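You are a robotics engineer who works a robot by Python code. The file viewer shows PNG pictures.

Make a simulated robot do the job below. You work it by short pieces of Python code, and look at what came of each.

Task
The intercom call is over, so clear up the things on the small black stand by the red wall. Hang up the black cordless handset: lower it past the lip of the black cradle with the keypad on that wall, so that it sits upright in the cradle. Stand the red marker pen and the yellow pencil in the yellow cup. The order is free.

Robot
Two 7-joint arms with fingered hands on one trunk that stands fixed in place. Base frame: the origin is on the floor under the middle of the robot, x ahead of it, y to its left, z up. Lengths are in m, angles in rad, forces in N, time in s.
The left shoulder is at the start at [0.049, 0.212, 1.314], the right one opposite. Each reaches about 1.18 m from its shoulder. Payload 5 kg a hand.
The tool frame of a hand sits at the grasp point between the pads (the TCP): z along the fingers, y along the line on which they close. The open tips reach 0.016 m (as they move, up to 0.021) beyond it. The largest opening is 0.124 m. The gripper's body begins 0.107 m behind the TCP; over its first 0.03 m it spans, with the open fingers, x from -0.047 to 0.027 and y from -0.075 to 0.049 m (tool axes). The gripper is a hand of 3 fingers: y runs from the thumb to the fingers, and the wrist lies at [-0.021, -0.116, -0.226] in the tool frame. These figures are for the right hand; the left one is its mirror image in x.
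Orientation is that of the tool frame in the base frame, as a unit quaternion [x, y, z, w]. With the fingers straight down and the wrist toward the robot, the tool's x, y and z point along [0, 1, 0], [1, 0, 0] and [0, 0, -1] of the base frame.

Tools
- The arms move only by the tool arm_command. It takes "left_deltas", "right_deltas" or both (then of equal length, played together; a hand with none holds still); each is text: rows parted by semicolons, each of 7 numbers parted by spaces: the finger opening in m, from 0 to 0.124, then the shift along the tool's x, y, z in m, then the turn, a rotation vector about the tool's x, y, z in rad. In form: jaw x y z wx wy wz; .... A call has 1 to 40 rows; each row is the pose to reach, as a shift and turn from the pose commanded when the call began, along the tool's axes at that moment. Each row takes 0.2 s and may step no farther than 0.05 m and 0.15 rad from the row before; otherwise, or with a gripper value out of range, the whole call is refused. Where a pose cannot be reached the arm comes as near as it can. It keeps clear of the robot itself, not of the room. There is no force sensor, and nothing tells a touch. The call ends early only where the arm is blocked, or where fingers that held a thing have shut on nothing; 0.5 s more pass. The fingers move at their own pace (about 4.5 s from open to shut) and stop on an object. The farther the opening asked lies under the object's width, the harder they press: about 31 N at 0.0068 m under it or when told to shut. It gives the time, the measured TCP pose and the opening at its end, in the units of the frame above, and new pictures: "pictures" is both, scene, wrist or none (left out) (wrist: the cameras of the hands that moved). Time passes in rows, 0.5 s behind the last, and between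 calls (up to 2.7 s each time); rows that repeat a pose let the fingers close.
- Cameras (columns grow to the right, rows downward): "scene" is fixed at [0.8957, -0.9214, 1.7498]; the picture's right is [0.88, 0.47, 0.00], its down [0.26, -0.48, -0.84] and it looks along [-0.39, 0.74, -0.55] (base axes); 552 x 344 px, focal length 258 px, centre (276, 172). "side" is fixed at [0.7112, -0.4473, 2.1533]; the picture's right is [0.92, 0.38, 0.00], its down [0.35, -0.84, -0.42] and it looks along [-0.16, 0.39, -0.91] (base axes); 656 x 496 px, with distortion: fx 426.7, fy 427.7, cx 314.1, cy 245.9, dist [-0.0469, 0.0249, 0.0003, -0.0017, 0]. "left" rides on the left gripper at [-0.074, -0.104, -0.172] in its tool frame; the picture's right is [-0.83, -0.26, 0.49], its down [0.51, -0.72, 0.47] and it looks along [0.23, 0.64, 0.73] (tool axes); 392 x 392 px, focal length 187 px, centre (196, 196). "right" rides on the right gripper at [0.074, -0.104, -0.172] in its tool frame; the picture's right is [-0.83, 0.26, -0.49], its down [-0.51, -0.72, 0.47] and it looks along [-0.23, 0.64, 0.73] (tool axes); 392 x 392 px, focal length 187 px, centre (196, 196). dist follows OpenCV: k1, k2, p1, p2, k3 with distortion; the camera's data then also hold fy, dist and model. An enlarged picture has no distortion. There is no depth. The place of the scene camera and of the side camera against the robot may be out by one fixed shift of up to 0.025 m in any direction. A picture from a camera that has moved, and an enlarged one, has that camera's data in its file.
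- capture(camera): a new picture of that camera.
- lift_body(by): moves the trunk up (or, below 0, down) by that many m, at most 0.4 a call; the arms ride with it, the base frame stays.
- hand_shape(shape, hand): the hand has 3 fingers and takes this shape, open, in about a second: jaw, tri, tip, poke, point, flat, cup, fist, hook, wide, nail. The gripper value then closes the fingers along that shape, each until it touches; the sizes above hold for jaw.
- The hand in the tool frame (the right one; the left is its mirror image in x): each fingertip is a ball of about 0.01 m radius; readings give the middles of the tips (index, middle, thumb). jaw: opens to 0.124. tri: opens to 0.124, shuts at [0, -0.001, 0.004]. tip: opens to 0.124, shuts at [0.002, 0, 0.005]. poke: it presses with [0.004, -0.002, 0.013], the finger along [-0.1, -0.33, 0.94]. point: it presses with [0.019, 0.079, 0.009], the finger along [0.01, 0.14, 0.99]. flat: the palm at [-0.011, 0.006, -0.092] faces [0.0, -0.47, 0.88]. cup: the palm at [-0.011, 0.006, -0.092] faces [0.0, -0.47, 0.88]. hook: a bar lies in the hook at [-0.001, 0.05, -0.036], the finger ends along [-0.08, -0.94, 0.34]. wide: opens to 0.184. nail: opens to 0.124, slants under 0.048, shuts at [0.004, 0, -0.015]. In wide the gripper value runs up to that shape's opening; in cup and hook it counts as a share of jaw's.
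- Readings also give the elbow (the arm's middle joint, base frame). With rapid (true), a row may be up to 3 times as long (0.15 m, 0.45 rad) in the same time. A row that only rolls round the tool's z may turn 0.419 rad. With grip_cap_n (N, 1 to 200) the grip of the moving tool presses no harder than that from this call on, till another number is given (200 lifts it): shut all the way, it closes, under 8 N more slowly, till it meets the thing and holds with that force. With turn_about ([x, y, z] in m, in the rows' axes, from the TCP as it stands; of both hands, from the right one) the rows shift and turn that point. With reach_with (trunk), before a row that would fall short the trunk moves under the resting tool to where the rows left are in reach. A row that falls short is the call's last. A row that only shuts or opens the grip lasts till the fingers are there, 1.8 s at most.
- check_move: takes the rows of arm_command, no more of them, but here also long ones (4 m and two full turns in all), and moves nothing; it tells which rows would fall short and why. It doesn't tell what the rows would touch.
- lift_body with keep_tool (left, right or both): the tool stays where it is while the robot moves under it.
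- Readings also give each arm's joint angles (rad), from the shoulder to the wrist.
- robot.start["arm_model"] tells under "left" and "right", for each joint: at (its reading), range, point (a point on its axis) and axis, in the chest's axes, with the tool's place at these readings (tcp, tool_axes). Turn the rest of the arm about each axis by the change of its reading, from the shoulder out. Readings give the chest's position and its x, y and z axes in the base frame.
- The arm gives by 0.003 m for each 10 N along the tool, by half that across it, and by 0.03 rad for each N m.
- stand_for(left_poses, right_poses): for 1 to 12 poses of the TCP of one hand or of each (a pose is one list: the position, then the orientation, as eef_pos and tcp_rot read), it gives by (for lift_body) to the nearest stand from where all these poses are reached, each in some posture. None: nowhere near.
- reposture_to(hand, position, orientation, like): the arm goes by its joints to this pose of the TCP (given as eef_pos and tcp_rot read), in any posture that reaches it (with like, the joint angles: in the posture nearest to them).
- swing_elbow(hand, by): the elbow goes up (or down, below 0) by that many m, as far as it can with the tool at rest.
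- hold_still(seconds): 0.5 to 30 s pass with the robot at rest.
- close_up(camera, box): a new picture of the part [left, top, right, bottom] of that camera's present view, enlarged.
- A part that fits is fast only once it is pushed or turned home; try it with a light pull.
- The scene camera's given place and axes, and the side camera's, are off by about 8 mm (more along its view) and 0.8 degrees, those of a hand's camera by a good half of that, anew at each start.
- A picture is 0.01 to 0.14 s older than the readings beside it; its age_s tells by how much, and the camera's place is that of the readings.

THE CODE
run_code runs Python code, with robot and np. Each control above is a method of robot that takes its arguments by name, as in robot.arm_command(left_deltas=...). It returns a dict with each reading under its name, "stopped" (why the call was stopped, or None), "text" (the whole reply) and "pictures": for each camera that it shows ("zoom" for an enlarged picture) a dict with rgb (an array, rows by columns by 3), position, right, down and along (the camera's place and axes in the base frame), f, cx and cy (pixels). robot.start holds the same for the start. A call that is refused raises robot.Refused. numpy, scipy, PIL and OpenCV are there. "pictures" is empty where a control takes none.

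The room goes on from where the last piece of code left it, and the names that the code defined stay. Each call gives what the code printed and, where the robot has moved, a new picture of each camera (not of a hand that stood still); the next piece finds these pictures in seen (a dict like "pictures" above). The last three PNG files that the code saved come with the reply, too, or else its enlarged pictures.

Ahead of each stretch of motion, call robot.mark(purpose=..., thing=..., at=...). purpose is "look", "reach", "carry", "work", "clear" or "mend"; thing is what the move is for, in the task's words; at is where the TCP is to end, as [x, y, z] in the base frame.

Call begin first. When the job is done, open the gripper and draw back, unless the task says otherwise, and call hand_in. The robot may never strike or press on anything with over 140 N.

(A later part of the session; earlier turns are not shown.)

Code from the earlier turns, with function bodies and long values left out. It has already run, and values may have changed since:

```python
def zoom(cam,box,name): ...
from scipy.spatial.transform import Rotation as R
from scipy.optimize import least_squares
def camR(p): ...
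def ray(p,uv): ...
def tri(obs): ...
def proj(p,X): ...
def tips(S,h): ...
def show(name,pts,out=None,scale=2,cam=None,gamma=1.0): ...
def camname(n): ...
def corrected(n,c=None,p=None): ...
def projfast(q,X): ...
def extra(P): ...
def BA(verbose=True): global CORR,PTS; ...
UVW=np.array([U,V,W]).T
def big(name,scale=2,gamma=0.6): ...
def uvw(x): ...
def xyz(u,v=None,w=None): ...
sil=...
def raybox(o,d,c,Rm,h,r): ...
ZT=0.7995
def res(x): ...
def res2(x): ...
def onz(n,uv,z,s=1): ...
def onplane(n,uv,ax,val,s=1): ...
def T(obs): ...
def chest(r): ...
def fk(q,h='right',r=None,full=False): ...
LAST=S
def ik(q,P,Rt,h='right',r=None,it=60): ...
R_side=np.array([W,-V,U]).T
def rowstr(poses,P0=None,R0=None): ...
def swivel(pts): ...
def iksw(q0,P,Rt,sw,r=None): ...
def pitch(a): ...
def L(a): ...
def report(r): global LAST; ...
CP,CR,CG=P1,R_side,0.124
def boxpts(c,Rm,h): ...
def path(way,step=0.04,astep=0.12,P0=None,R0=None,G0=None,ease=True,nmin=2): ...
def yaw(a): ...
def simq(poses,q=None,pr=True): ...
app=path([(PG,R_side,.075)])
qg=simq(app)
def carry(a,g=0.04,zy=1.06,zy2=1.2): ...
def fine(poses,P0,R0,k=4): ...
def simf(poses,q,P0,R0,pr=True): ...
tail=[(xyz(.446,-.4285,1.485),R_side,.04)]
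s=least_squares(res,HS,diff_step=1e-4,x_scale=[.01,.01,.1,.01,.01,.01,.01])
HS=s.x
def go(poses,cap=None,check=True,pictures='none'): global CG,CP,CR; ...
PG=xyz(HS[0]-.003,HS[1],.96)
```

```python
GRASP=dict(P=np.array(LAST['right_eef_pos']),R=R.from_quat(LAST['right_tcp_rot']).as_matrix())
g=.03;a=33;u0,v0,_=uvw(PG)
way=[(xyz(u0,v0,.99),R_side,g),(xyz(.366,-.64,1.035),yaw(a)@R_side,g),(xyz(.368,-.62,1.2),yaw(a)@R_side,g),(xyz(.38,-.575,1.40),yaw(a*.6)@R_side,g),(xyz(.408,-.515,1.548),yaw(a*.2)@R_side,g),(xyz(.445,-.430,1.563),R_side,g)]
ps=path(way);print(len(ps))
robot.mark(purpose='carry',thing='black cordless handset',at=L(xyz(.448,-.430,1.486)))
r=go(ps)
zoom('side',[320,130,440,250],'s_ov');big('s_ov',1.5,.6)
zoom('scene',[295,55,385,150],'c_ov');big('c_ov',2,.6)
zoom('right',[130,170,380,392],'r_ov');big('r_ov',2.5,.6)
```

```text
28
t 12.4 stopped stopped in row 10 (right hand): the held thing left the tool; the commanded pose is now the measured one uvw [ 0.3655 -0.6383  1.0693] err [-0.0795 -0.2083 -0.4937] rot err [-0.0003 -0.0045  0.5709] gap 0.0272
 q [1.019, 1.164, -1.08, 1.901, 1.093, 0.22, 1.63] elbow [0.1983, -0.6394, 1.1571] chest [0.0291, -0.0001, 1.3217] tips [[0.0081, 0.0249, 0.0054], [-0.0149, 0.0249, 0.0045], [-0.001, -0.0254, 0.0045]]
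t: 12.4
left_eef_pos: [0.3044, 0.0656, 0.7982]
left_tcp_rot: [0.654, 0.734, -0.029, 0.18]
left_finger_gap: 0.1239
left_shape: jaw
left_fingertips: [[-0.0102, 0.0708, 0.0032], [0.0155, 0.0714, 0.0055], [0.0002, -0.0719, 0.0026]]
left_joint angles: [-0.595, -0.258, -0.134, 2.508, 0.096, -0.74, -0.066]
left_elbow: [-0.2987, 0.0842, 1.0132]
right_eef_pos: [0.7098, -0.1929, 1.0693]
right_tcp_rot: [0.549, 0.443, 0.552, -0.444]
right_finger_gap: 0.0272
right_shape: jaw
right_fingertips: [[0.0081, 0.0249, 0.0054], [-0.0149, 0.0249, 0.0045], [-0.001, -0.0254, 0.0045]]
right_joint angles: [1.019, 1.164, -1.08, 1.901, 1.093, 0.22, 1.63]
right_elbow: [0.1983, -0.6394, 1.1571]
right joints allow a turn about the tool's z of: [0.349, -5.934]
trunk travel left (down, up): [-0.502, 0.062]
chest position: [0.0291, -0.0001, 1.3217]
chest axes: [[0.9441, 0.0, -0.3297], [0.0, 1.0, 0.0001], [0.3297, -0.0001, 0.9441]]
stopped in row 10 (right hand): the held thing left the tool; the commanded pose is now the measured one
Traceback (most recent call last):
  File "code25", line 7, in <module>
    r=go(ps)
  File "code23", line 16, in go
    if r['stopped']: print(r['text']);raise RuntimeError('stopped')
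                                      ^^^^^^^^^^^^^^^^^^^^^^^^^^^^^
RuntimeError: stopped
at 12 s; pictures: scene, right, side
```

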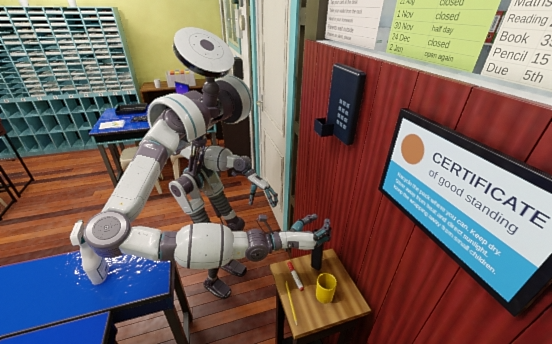

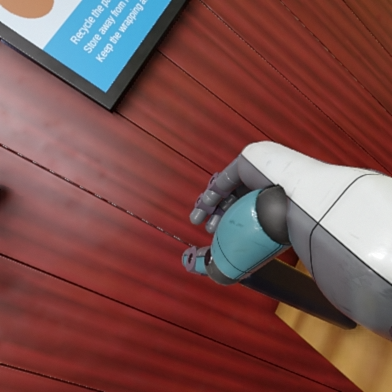

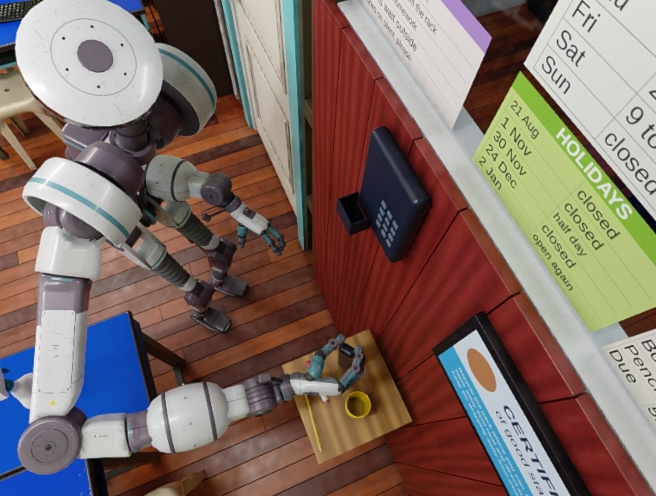

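```python
CP=np.array(LAST['right_eef_pos']);CR=R.from_quat(LAST['right_tcp_rot']).as_matrix();CG=.03
zoom('side',[300,320,385,405],'s_m');big('s_m',1.5,.6)
zoom('scene',[285,205,355,280],'c_m');big('c_m',2,.6)
zoom('left',[235,0,335,100],'l_m');big('l_m',2,.6)
```

```text
s_m {'position': array([ 0.7112, -0.4473,  2.1533]), 'right': array([0.9242, 0.3819, 0.    ]), 'down': array([ 0.3463, -0.838 , -0.4217]), 'along': array([-0.1611,  0.3898, -0.9067]), 'f': 2492.3, 'cx': 160.0, 'cy': -432.2, 'age_s': 0.108, 'rgb': (502, 656, 3)}
c_m {'position': array([ 0.8957, -0.9214,  1.7498]), 'right': array([0.8827, 0.4699, 0.    ]), 'down': array([ 0.258 , -0.4847, -0.8358]), 'along': array([-0.3927,  0.7378, -0.5491]), 'f': 1183.5, 'cx': 74.2, 'cy': -151.4, 'age_s': 0.111, 'rgb': (344, 552, 3)}
l_m {'position': array([0.1697, 0.028 , 0.96  ]), 'right': array([-0.0796, -0.9627, -0.2587]), 'down': array([-0.633 ,  0.2492, -0.733 ]), 'along': array([ 0.77  ,  0.1054, -0.6292]), 'f': 733.9, 'cx': -152.9, 'cy': 768.3, 'age_s': 0.101, 'rgb': (392, 392, 3)}
at 14 s; pictures: s_m.png, c_m.png, l_m.png
```

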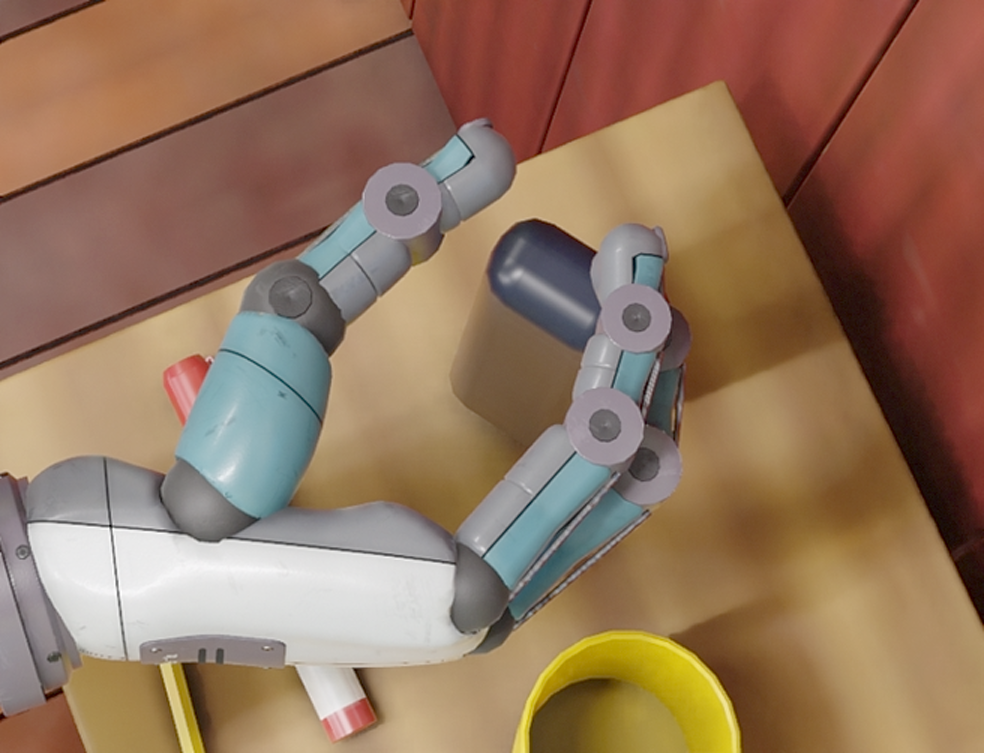

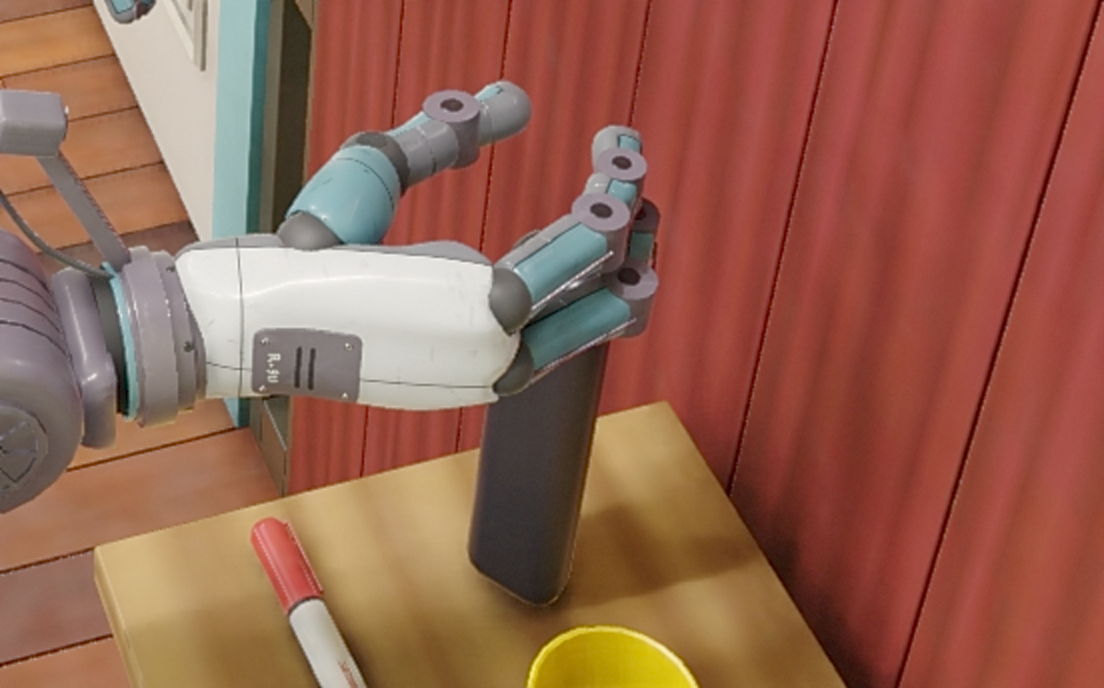

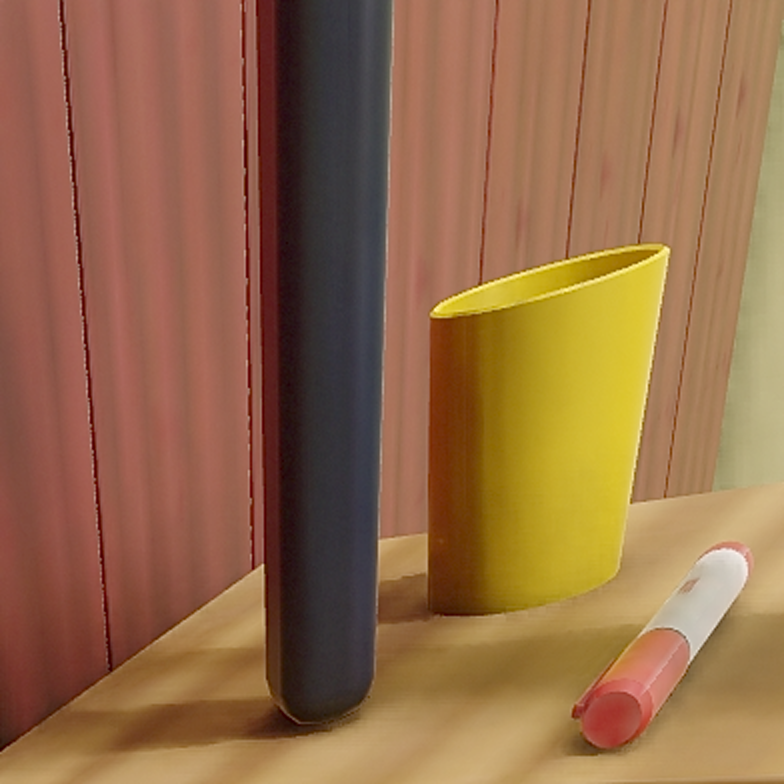

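```python
zoom('right',[220,230,380,390],'r_m');big('r_m',2,.5)
sil2=[('s_m',1.5,[(528,219),(503,235),(487,272),(468,325),(451,378),(460,402),(520,445),(560,228),(593,250)]),
('c_m',2,[(486,410),(478,480),(469,552),(480,574),(532,604),(556,598),(570,570),(588,460),(607,348),(535,231)]),
('l_m',2,[(257,10),(262,350),(266,680),(392,10),(384,350),(375,680),(315,723)])]
rays=[ray(corrected(n),np.array(uv)/s) for n,s,l in sil2 for uv in l]
s=least_squares(lambda x:res(np.r_[x,HS[3:]]),[.37,-.64,.4],diff_step=1e-4,x_scale=[.01,.01,.1]);print(s.x,np.degrees(s.x[2]),np.round(np.array(s.fun)*1000,1));HS2=np.r_[s.x,HS[3:]]
zoom('left',[258,60,300,100],'l_m2');big('l_m2',2,.6)
```

```text
r_m {'position': array([ 0.5702, -0.3399,  1.1422]), 'right': array([ 0.1526, -0.534 , -0.8316]), 'down': array([-0.6034,  0.616 , -0.5064]), 'along': array([ 0.7827,  0.5791, -0.2281]), 'f': 458.7, 'cx': -58.8, 'cy': -83.3, 'age_s': 0.114, 'rgb': (392, 392, 3)}
[ 0.373  -0.6445  0.6042] 34.61918271016476 [-0.1 -0.5 -1.  -0.4  0.5  0.5  0.9 -0.2 -0.4  0.1 -0.3 -0.3 -0.5 -0.9 -0.8 -0.2 -0.4 -0.2  0.8  0.3  0.1  0.1 -0.6 -0.   0.6 -0.9]
l_m2 {'position': array([0.1697, 0.028 , 0.96  ]), 'right': array([-0.0796, -0.9627, -0.2587]), 'down': array([-0.633 ,  0.2492, -0.733 ]), 'along': array([ 0.77  ,  0.1054, -0.6292]), 'f': 1747.3, 'cx': -578.7, 'cy': 1278.7, 'age_s': 0.101, 'rgb': (392, 392, 3)}
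at 14 s; pictures: r_m.png, l_m2.png
```

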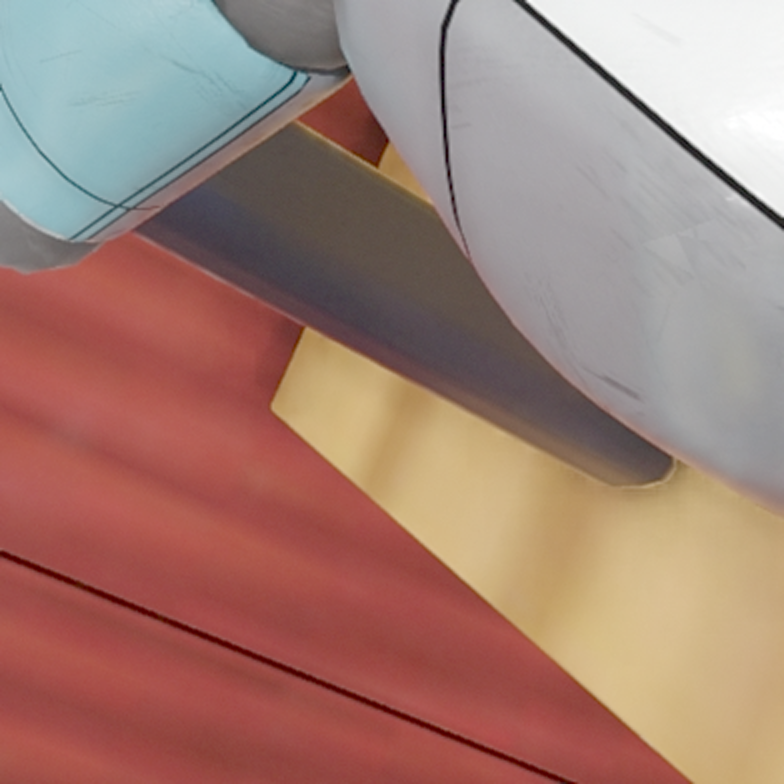

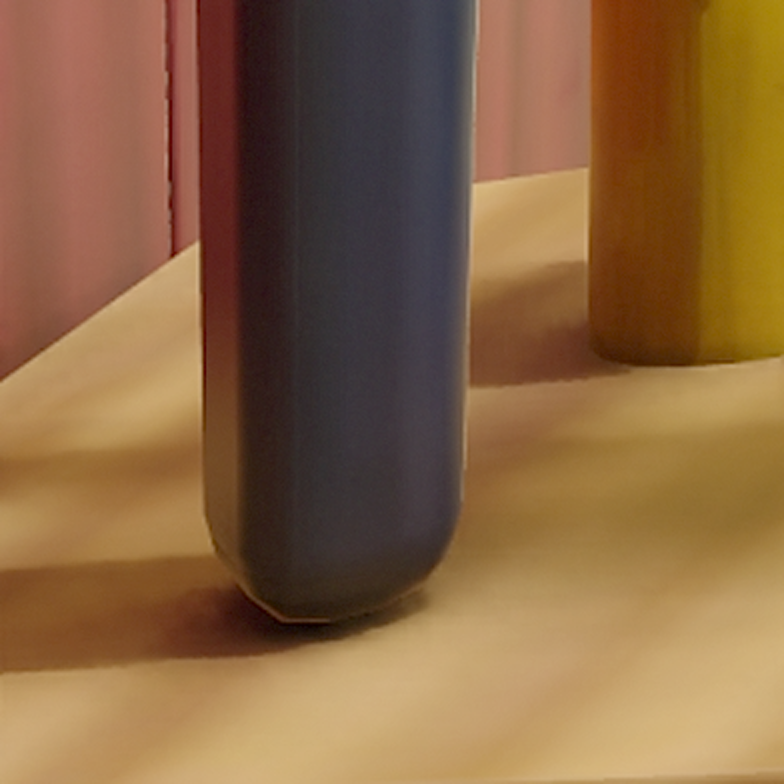

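```python
qn=np.array(LAST['right_joint angles']);print('swivel now',swivel(fk(qn,full=True)[2]))
A2=np.degrees(HS2[2]);R_g2=yaw(A2)@R_side
PG2=xyz(HS2[0],HS2[1],.95)-R_g2[:,2]*0.001
for nm,P,Rt in (('now',CP,CR),('grasp',PG2,R_g2),('1.12',xyz(.366,-.63,1.12),R_g2),('1.2',xyz(.366,-.62,1.2),R_g2)):
    print(nm)
    for sw in (1.9,1.7,1.5,1.3,1.1,.9,.7,.5):
        q,e=iksw([.6,.8,-.5,1.9,1.5,-.3,1],P,Rt,sw)
        print('  ',sw,q.round(2),'xy',(q[5]*np.array([np.cos(q[4]),np.sin(q[4])])).round(3),fk(q,full=True)[2][3])
```

```text
swivel now 1.5314769931174015
now
   1.9 [ 1.77  1.17 -2.    1.9   1.51  0.52  1.4 ] xy [0.033 0.52 ] [ 0.2598 -0.6399  1.2697]
   1.7 [ 1.35  1.2  -1.5   1.9   1.35  0.35  1.46] xy [0.079 0.346] [ 0.2254 -0.6447  1.2086]
   1.5 [ 0.97  1.15 -1.01  1.9   1.01  0.2   1.7 ] xy [0.105 0.168] [ 0.1948 -0.6361  1.1458]
   1.3 [ 0.71  1.04 -0.66  1.9   3.04 -0.11 -0.43] xy [ 0.113 -0.012] [ 0.1693 -0.6145  1.084 ]
   1.1 [ 0.57  0.91 -0.42  1.9   2.06 -0.22  0.44] xy [ 0.103 -0.191] [ 0.1499 -0.5806  1.0255]
   0.9 [ 0.49  0.76 -0.24  1.9   1.77 -0.38  0.64] xy [ 0.074 -0.369] [ 0.1374 -0.5359  0.9727]
   0.7 [ 0.46  0.61 -0.09  1.9   1.62 -0.54  0.69] xy [ 0.026 -0.542] [ 0.1323 -0.4821  0.9277]
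   0.5 [ 0.45  0.45  0.04  1.9   1.51 -0.71  0.68] xy [-0.042 -0.71 ] [ 0.1347 -0.4214  0.8923]
grasp
   1.9 [ 1.45  1.06 -1.83  1.67  1.24  0.61  1.56] xy [0.196 0.577] [ 0.2819 -0.6119  1.1909]
   1.7 [ 1.16  1.07 -1.43  1.67  1.    0.47  1.69] xy [0.252 0.397] [ 0.2437 -0.6137  1.1406]
   1.5 [ 0.89  1.02 -1.06  1.67  0.64  0.36  1.95] xy [0.287 0.212] [ 0.2087 -0.6033  1.089 ]
   1.3 [ 0.69  0.93 -0.75  1.67  3.22 -0.3  -0.74] xy [0.3   0.025] [ 0.1784 -0.5813  1.0381]
   1.1 [ 0.56  0.82 -0.51  1.67  2.63 -0.33 -0.26] xy [ 0.292 -0.162] [ 0.1539 -0.5484  0.9899]
   0.9 [ 0.48  0.69 -0.31  1.67  2.22 -0.44  0.05] xy [ 0.263 -0.348] [ 0.1364 -0.506   0.9464]
   0.7 [ 0.44  0.55 -0.15  1.67  1.95 -0.57  0.21] xy [ 0.213 -0.529] [ 0.1264 -0.4557  0.9094]
   0.5 [ 0.43  0.4  -0.01  1.67  1.77 -0.72  0.28] xy [ 0.139 -0.704] [ 0.1243 -0.3997  0.8802]
1.12
   1.9 [ 1.94  1.19 -2.11  1.96  1.52  0.47  1.45] xy [0.026 0.471] [ 0.2533 -0.6453  1.3037]
   1.7 [ 1.49  1.24 -1.57  1.96  1.36  0.3   1.51] xy [0.064 0.294] [ 0.2229 -0.652   1.2387]
   1.5 [ 1.05  1.19 -1.03  1.96  0.94  0.14  1.83] xy [0.085 0.115] [ 0.1966 -0.645   1.1721]
   1.3 [ 0.77  1.08 -0.65  1.96  2.5  -0.11  0.18] xy [ 0.087 -0.065] [ 0.1754 -0.6247  1.1064]
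   1.1 [ 0.62  0.95 -0.4   1.96  1.86 -0.25  0.72] xy [ 0.072 -0.244] [ 0.1602 -0.5917  1.0442]
   0.9 [ 0.54  0.79 -0.22  1.96  1.66 -0.42  0.82] xy [ 0.039 -0.422] [ 0.1515 -0.5474  0.9881]
   0.7 [ 0.51  0.64 -0.08  1.96  1.55 -0.59  0.83] xy [-0.013 -0.595] [ 0.1497 -0.4936  0.9403]
   0.5 [ 0.51  0.48  0.04  1.96  1.46 -0.77  0.81] xy [-0.085 -0.761] [ 0.1548 -0.4324  0.9026]
1.2
   1.9 [ 2.24  1.21 -2.28  2.05  1.66  0.41  1.41] xy [-0.038  0.41 ] [ 0.2389 -0.6502  1.3557]
   1.7 [ 1.76  1.28 -1.72  2.05  1.6   0.24  1.37] xy [-0.007  0.235] [ 0.216  -0.6603  1.2855]
   1.5 [ 1.22  1.25 -1.08  2.05  1.46  0.06  1.42] xy [0.006 0.059] [ 0.1975 -0.6563  1.2134]
   1.3 [ 0.87  1.14 -0.64  2.05  1.6  -0.12  1.19] xy [ 0.004 -0.119] [ 0.184  -0.6383  1.1423]
   1.1 [ 0.7   1.   -0.38  2.05  1.52 -0.3   1.18] xy [-0.016 -0.295] [ 0.1761 -0.607   1.0751]
   0.9 [ 0.63  0.84 -0.21  2.05  1.46 -0.47  1.14] xy [-0.053 -0.468] [ 0.1742 -0.5638  1.0144]
   0.7 [ 0.59  0.68 -0.07  2.05  1.4  -0.65  1.09] xy [-0.107 -0.637] [ 0.1781 -0.5103  0.9627]
   0.5 [ 0.59  0.51  0.05  2.05  1.35 -0.82  1.04] xy [-0.181 -0.799] [ 0.1879 -0.4486  0.9219]
at 14 s; pictures: none, as the robot has not moved
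```

```python
PG2=xyz(HS2[0],HS2[1],.95)-R_g2[:,2]*0.0025
robot.mark(purpose='mend',thing='black cordless handset',at=L(PG2))
Pa=PG2+[0,0,.112]
ps=path([(Pa,R_g2,.075,7),(PG2,R_g2,.075)],step=.025)
for p in ps: print(uvw(p[0]),round(p[2],3))
```

```text
[ 0.3659 -0.6389  1.0693] 0.033
[ 0.3667 -0.6399  1.0692] 0.04
[ 0.3678 -0.6415  1.0688] 0.049
[ 0.3687 -0.6429  1.0681] 0.057
[ 0.3696 -0.644   1.0672] 0.064
[ 0.3702 -0.645   1.066 ] 0.069
[ 0.3707 -0.6456  1.0644] 0.073
[ 0.3709 -0.6459  1.0626] 0.075
[ 0.3709 -0.6459  1.0573] 0.075
[ 0.3709 -0.6459  1.0403] 0.075
[ 0.3709 -0.6459  1.0144] 0.075
[ 0.3709 -0.6459  0.9831] 0.075
[ 0.3709 -0.6459  0.961 ] 0.075
[ 0.3709 -0.6459  0.95  ] 0.075
at 14 s; pictures: none, as the robot has not moved
```

```python
ps=[(p[0],p[1],.075) for p in ps]
r=go(ps,cap=200)
zoom('side',[300,315,385,400],'s_g');show('s_g',tips(LAST,'right')+[xyz(HS2[0],HS2[1],.95)],cam=corrected('s_g'),scale=1.5,gamma=.7)
zoom('right',[140,160,320,340],'r_g0');show('r_g0',boxpts(xyz(HS2[0],HS2[1],ZT+HS[5]/2),yaw(A2)@UVW,HS[3:6]/2),cam=corrected('r_g0'),scale=2,gamma=.7)
```

```text
t 17.1 stopped None uvw [ 0.3707 -0.6449  0.9487] err [-0.0003  0.0011 -0.0013] rot err [0.0044 0.001  0.0029] gap 0.0748
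 q [1.052, 1.059, -1.285, 1.674, 0.88, 0.424, 1.778] elbow [0.2302, -0.6125, 1.1223] chest [0.029, -0.0, 1.3217] tips [[0.0081, 0.047, 0.0048], [-0.0163, 0.0473, 0.0055], [0.0004, -0.0481, 0.0041]]
s_g {'position': array([ 0.7112, -0.4473,  2.1533]), 'right': array([0.9242, 0.3819, 0.    ]), 'down': array([ 0.3463, -0.838 , -0.4217]), 'along': array([-0.1611,  0.3898, -0.9067]), 'f': 2492.3, 'cx': 160.0, 'cy': -402.9, 'age_s': 0.114, 'rgb': (502, 656, 3)}
r_g0 {'position': array([ 0.5862, -0.3459,  1.0235]), 'right': array([ 0.1663, -0.5282, -0.8327]), 'down': array([-0.6286,  0.5939, -0.5022]), 'along': array([ 0.7597,  0.607 , -0.2333]), 'f': 407.7, 'cx': 122.0, 'cy': 78.4, 'age_s': 0.12, 'rgb': (392, 392, 3)}
at 17 s; pictures: scene, right, side, s_g.png, r_g0.png
```

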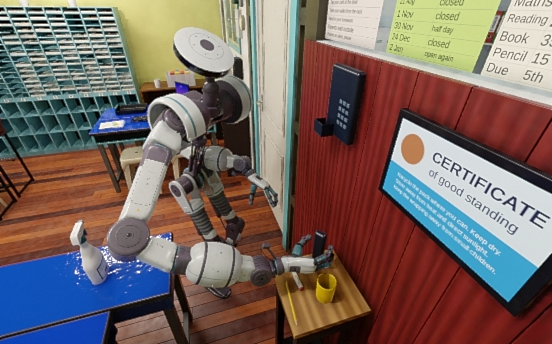

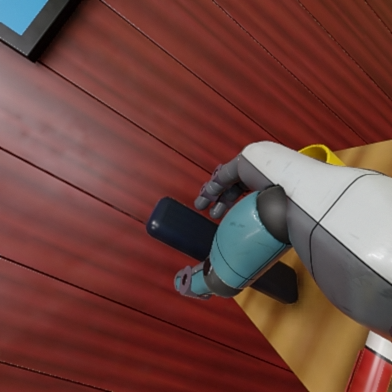

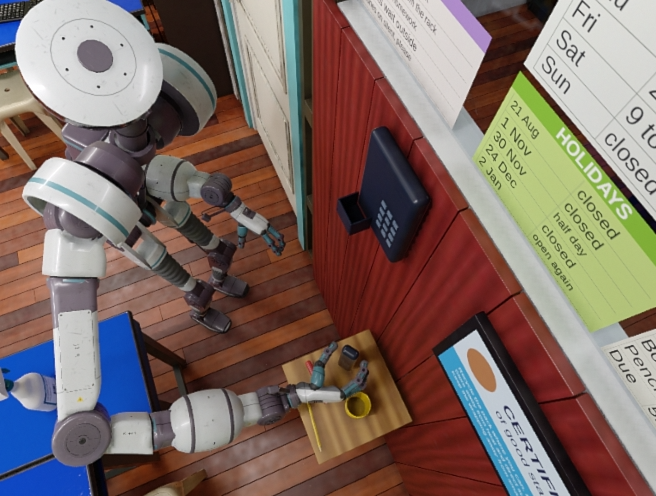

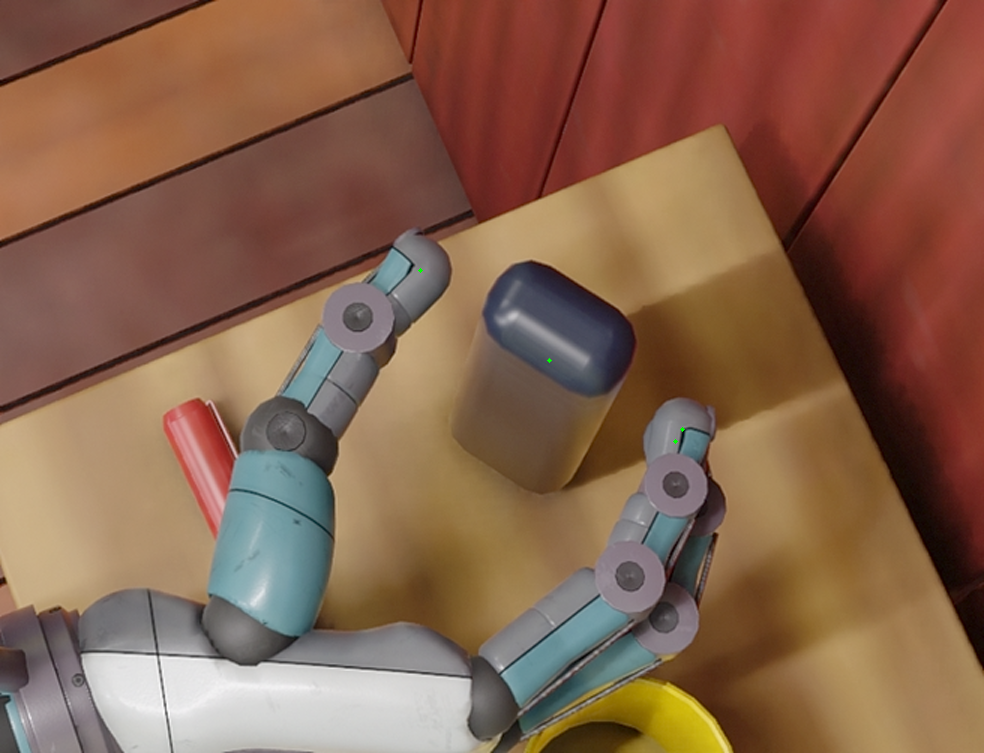

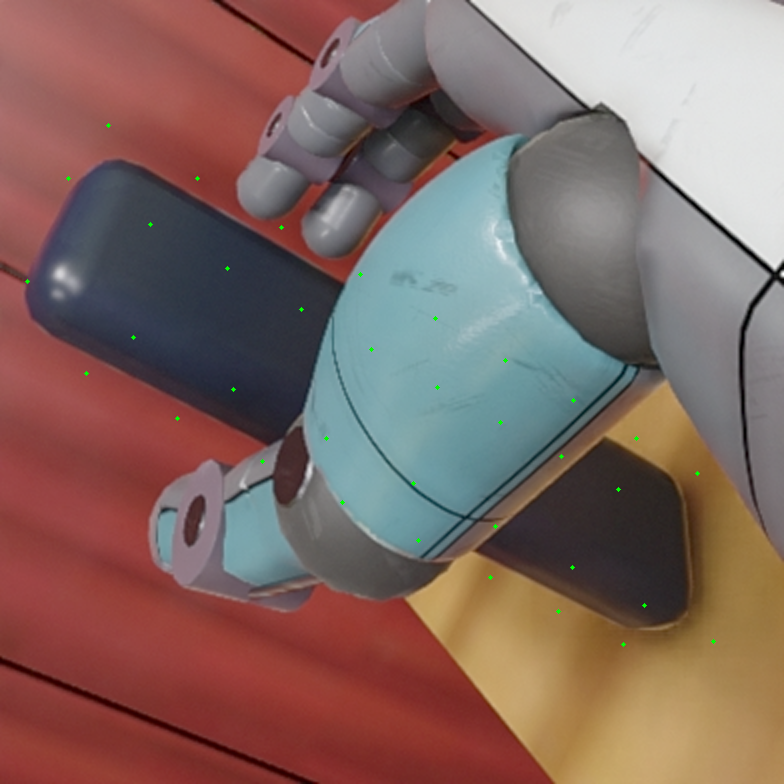

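```python
r=go([(PG2,R_g2,0.0)]*3)
GRASP=dict(P=np.array(LAST['right_eef_pos']),R=R.from_quat(LAST['right_tcp_rot']).as_matrix())
zoom('right',[140,160,320,340],'r_g1');big('r_g1',2,.7)
r=go([(PG2+[0,0,d],R_g2,0.0) for d in (.003,.009,.015)])
zoom('right',[140,160,320,340],'r_g2');big('r_g2',2,.7)
zoom('left',[235,0,335,100],'l_m');big('l_m',2,.6)
```

```text
t 19.2 stopped None uvw [ 0.3706 -0.6448  0.949 ] err [-0.0003  0.0011 -0.001 ] rot err [0.0087 0.002  0.0009] gap 0.0383
 q [1.052, 1.059, -1.283, 1.676, 0.881, 0.422, 1.778] elbow [0.2274, -0.6114, 1.1211] chest [0.0289, -0.0, 1.3216] tips [[0.0091, 0.0281, 0.0045], [-0.0165, 0.0286, 0.006], [0.0001, -0.0326, 0.0049]]
r_g1 {'position': array([ 0.5861, -0.3458,  1.024 ]), 'right': array([ 0.1651, -0.5288, -0.8325]), 'down': array([-0.6289,  0.5938, -0.5018]), 'along': array([ 0.7597,  0.6064, -0.2345]), 'f': 407.7, 'cx': 122.0, 'cy': 78.4, 'age_s': 0.112, 'rgb': (392, 392, 3)}
t 20.4 stopped None uvw [ 0.3699 -0.6455  0.9651] err [-0.001   0.0004  0.0001] rot err [0.0031 0.0026 0.0009] gap 0.0376
 q [1.059, 1.075, -1.271, 1.703, 0.888, 0.401, 1.78] elbow [0.2268, -0.6149, 1.1294] chest [0.0291, -0.0, 1.3216] tips [[0.0091, 0.0281, 0.0045], [-0.0165, 0.0286, 0.006], [0.0001, -0.0326, 0.0049]]
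r_g2 {'position': array([ 0.5853, -0.3454,  1.038 ]), 'right': array([ 0.1641, -0.5299, -0.832 ]), 'down': array([-0.6288,  0.5937, -0.5021]), 'along': array([ 0.76  ,  0.6056, -0.2357]), 'f': 407.7, 'cx': 122.0, 'cy': 78.4, 'age_s': 0.117, 'rgb': (392, 392, 3)}
l_m {'position': array([0.1698, 0.028 , 0.9599]), 'right': array([-0.0798, -0.9626, -0.2588]), 'down': array([-0.633 ,  0.2494, -0.7328]), 'along': array([ 0.77  ,  0.1054, -0.6293]), 'f': 733.9, 'cx': -152.9, 'cy': 768.3, 'age_s': 0.103, 'rgb': (392, 392, 3)}
at 20 s; pictures: scene, right, side, r_g1.png, r_g2.png, l_m.png
```

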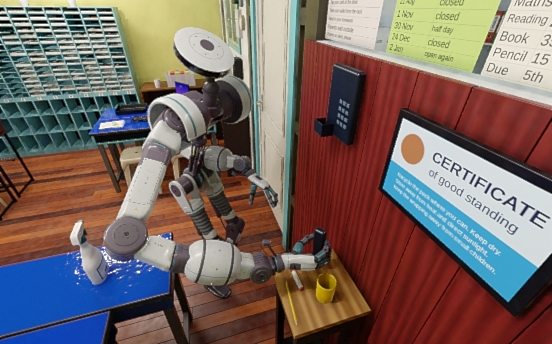

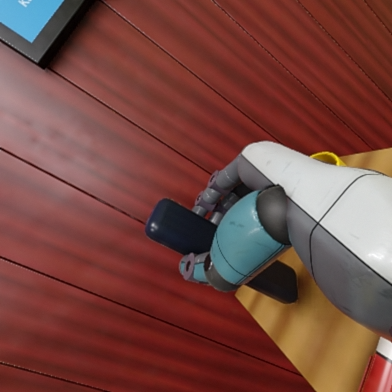

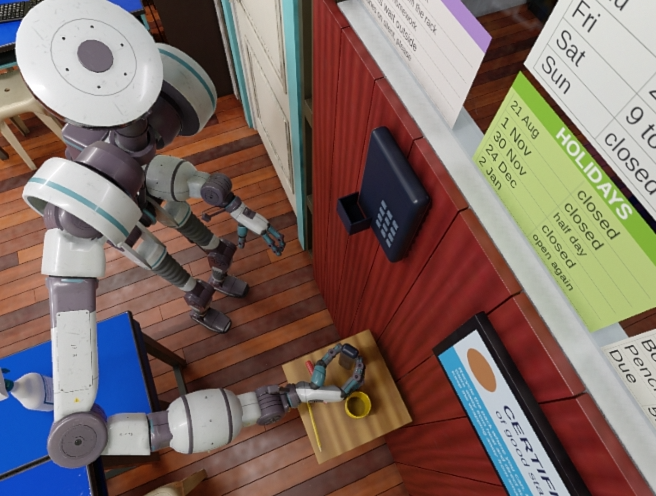

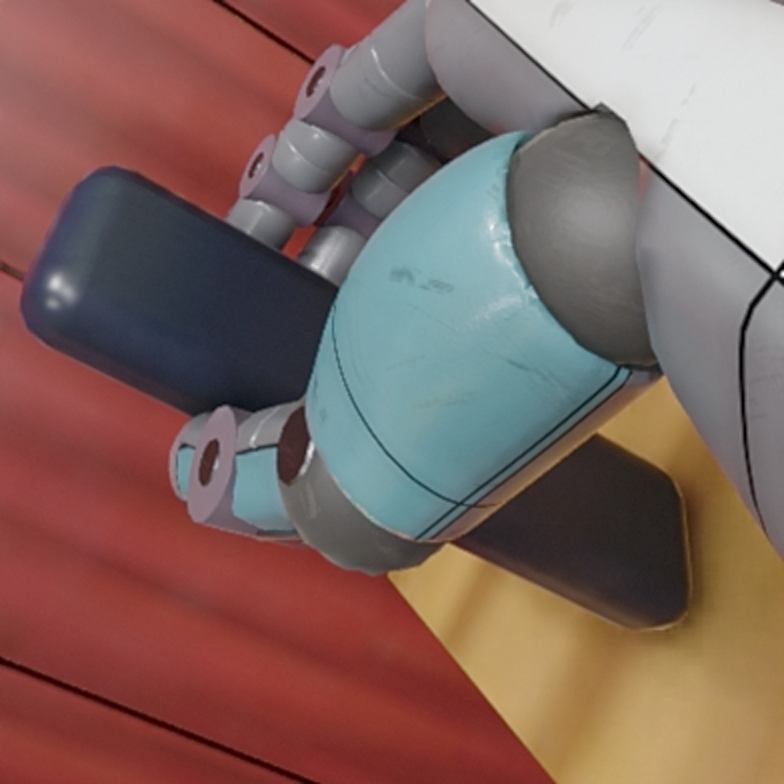

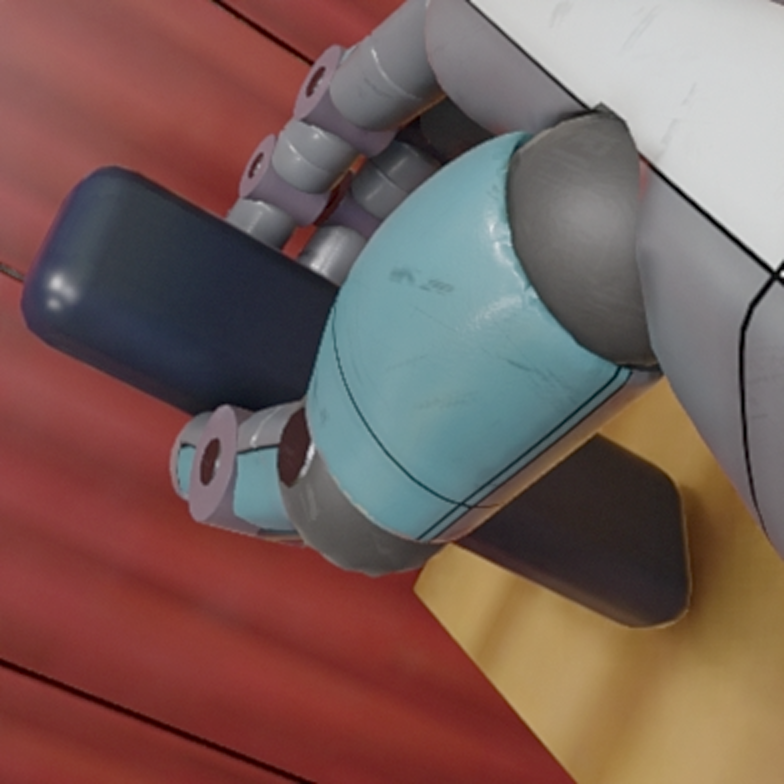

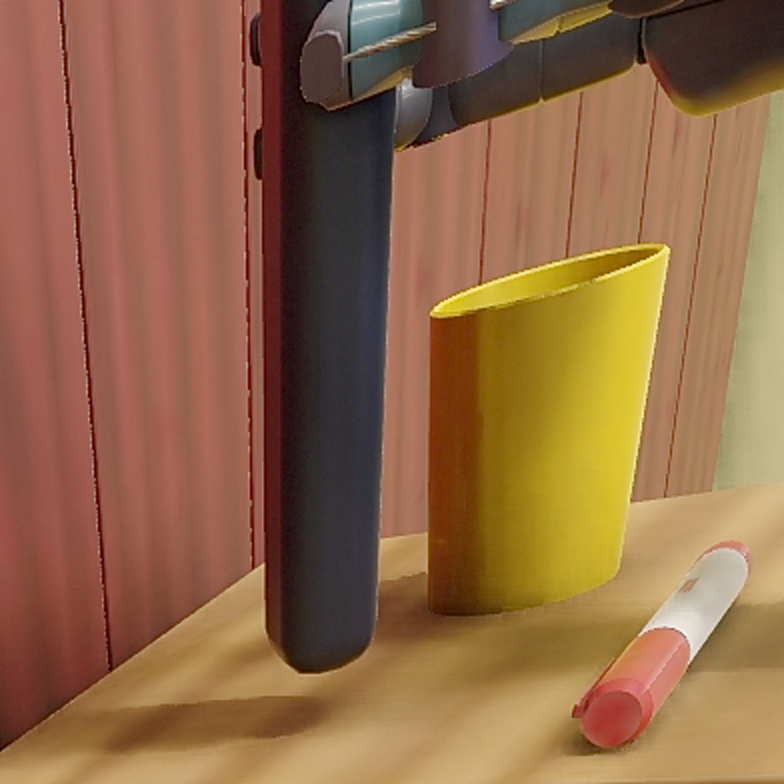

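```python
def carry2(g=0.,a=A2,f1=1,f2=.6,f3=.2):
    return [(xyz(.368,-.63,1.2),yaw(a*f1)@R_side,g),(xyz(.38,-.58,1.39),yaw(a*f2)@R_side,g),(xyz(.408,-.515,1.538),yaw(a*f3)@R_side,g),(xyz(.445,-.430,1.553),R_side,g)]
tail=[(xyz(.447,-.43,1.475),R_side,0)]
def chk(ps): return robot.check_move(right_deltas=rowstr(ps))['text'].split('\n')[0]
for f in ((1,.6,.2),(1,.9,.4),(.8,.4,.1),(.6,.3,.1)):
    ps=path(carry2(f1=f[0],f2=f[1],f3=f[2]),step=.035)
    print(f,len(ps),chk(ps+tail)[:200])
ps=path(carry2(),step=.035)
ax7=np.array([0,.6019,.7986])
for k in (5,7,9,11,13,16,len(ps)):
    P,Rm,g=ps[k-1];wp=P+Rm@np.array([-.0213,-.1157,-.2256])
    for sgn in (1,-1):
        pr=[]
        for j in range(1,13):
            Rn=Rm@R.from_rotvec(ax7*sgn*j*.4).as_matrix();pr.append((wp-Rn@np.array([-.0213,-.1157,-.2256]),Rn,0))
        print(k,uvw(P).round(3),sgn,chk(ps[:k]+pr)[:170])
```

```text
(1, 0.6, 0.2) 22 every row is in reach
(1, 0.9, 0.4) 22 every row is in reach
(0.8, 0.4, 0.1) 22 every row is in reach
(0.6, 0.3, 0.1) 22 every row is in reach
5 [ 0.368 -0.64   1.104] 1 right hand would fall short: row 9, 10, 11, 12 (row 9: joint 7 at its end (1 is at the shoulder); short by 0.005 m and 0.087 rad; another posture of the arm reaches the l
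5 [ 0.368 -0.64   1.104] -1 right hand would fall short: row 13, 14, 15, 16, 17 (row 13: joint 3, 7 at its end (1 is at the shoulder); short by 0.007 m and 1.571 rad; another posture of the arm reac
7 [ 0.368 -0.633  1.172] 1 right hand would fall short: row 12 (row 12: joint 7 at its end (1 is at the shoulder); short by 0.021 m and 0.401 rad; another posture of the arm reaches the last pose; 
7 [ 0.368 -0.633  1.172] -1 right hand would fall short: row 15 (row 15: joint 3, 7 at its end (1 is at the shoulder); short by 0.007 m and 1.571 rad; another posture of the arm reaches the last pos
9 [ 0.369 -0.624  1.24 ] 1 every row is in reach
9 [ 0.369 -0.624  1.24 ] -1 right hand would fall short: row 17 (row 17: joint 7 at its end (1 is at the shoulder); short by 0.005 m and 1.536 rad; another posture of the arm reaches the last pose; 
11 [ 0.373 -0.607  1.307] 1 every row is in reach
11 [ 0.373 -0.607  1.307] -1 right hand would fall short: row 19, 20 (row 19: joint 5, 7 at its end (1 is at the shoulder); short by 0.002 m and 0.279 rad; another posture of the arm reaches the last
13 [ 0.378 -0.586  1.373] 1 right hand would fall short: row 20, 21 (row 20: joint 5, 7 at its end (1 is at the shoulder); short by 0.012 m and 0.279 rad; another posture of the arm reaches the last
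13 [ 0.378 -0.586  1.373] -1 right hand would fall short: row 21, 22, 23 (row 21: joint 5, 7 at its end (1 is at the shoulder); short by 0.002 m and 0.436 rad; another posture of the arm reaches the 
16 [ 0.391 -0.552  1.481] 1 right hand would fall short: row 21, 22, 23, 24 (row 21: joint 2, 7 at its end (1 is at the shoulder); short by 0.002 m and 0.087 rad; another posture of the arm reaches 
16 [ 0.391 -0.552  1.481] -1 right hand would fall short: row 24, 25, 26, 27 (row 24: joint 2, 7 at its end (1 is at the shoulder); short by 0.004 m and 1.082 rad; another posture of the arm reaches 
22 [ 0.445 -0.43   1.553] 1 right hand would fall short: row 27, 28, 29, 30 (row 27: joint 2, 7 at its end (1 is at the shoulder); short by 0.019 m and 0.436 rad; another posture of the arm reaches 
22 [ 0.445 -0.43   1.553] -1 right hand would fall short: row 30, 31, 32, 33, 34 (row 30: joint 2, 7 at its end (1 is at the shoulder); short by 0.005 m and 1.361 rad; another posture of the arm reac
at 20 s; pictures: scene, side
```

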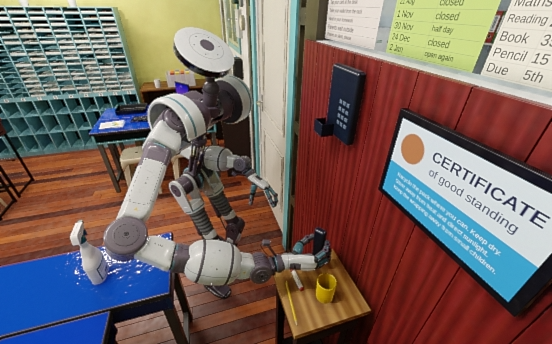

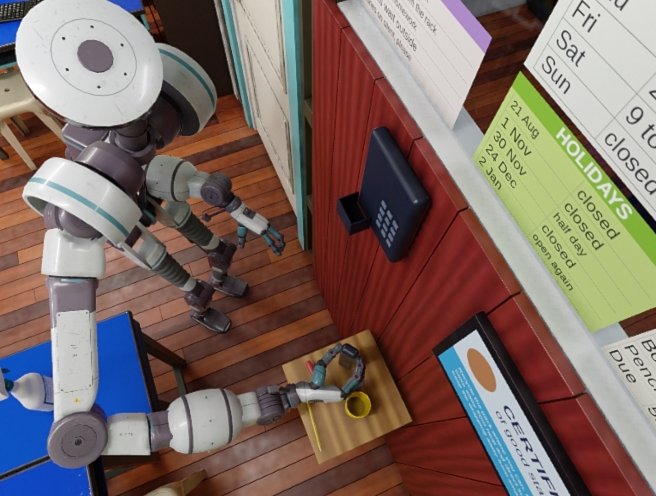

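```python
ps=path(carry2(),step=.028);print(len(ps))
robot.mark(purpose='carry',thing='black cordless handset',at=L(xyz(.447,-.430,1.475)))
r=go(ps)
zoom('side',[320,130,440,250],'s_ov');big('s_ov',1.5,.6)
zoom('scene',[295,55,385,150],'c_ov');big('c_ov',2,.6)
zoom('right',[140,160,360,380],'r_ov');big('r_ov',2.5,.6)
```

```text
27
t 26.5 stopped None uvw [ 0.4442 -0.4311  1.5535] err [-0.0008 -0.0011  0.0005] rot err [0.0048 0.0041 0.0014] gap 0.038
 q [1.716, 0.449, -0.74, 2.354, 0.293, -1.789, 2.489] elbow [0.4868, -0.3978, 1.2588] chest [0.0288, -0.0004, 1.3218] tips [[0.0083, 0.0283, 0.0053], [-0.0148, 0.0288, 0.0052], [0.0011, -0.0331, 0.0039]]
s_ov {'position': array([ 0.7112, -0.4473,  2.1533]), 'right': array([0.9242, 0.3819, 0.    ]), 'down': array([ 0.3463, -0.838 , -0.4217]), 'along': array([-0.1611,  0.3898, -0.9067]), 'f': 1773.9, 'cx': 51.6, 'cy': 484.7, 'age_s': 0.117, 'rgb': (502, 656, 3)}
c_ov {'position': array([ 0.8957, -0.9214,  1.7498]), 'right': array([0.8827, 0.4699, 0.    ]), 'down': array([ 0.258 , -0.4847, -0.8358]), 'along': array([-0.3927,  0.7378, -0.5491]), 'f': 934.3, 'cx': 44.3, 'cy': 423.7, 'age_s': 0.12, 'rgb': (344, 552, 3)}
r_ov {'position': array([ 0.4251, -0.0396,  1.6266]), 'right': array([-0.1649, -0.5317, -0.8307]), 'down': array([-0.1817,  0.8442, -0.5043]), 'along': array([ 0.9695,  0.0677, -0.2359]), 'f': 333.6, 'cx': 99.8, 'cy': 64.1, 'age_s': 0.123, 'rgb': (392, 392, 3)}
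at 26 s; pictures: scene, right, side, s_ov.png, c_ov.png, r_ov.png
```

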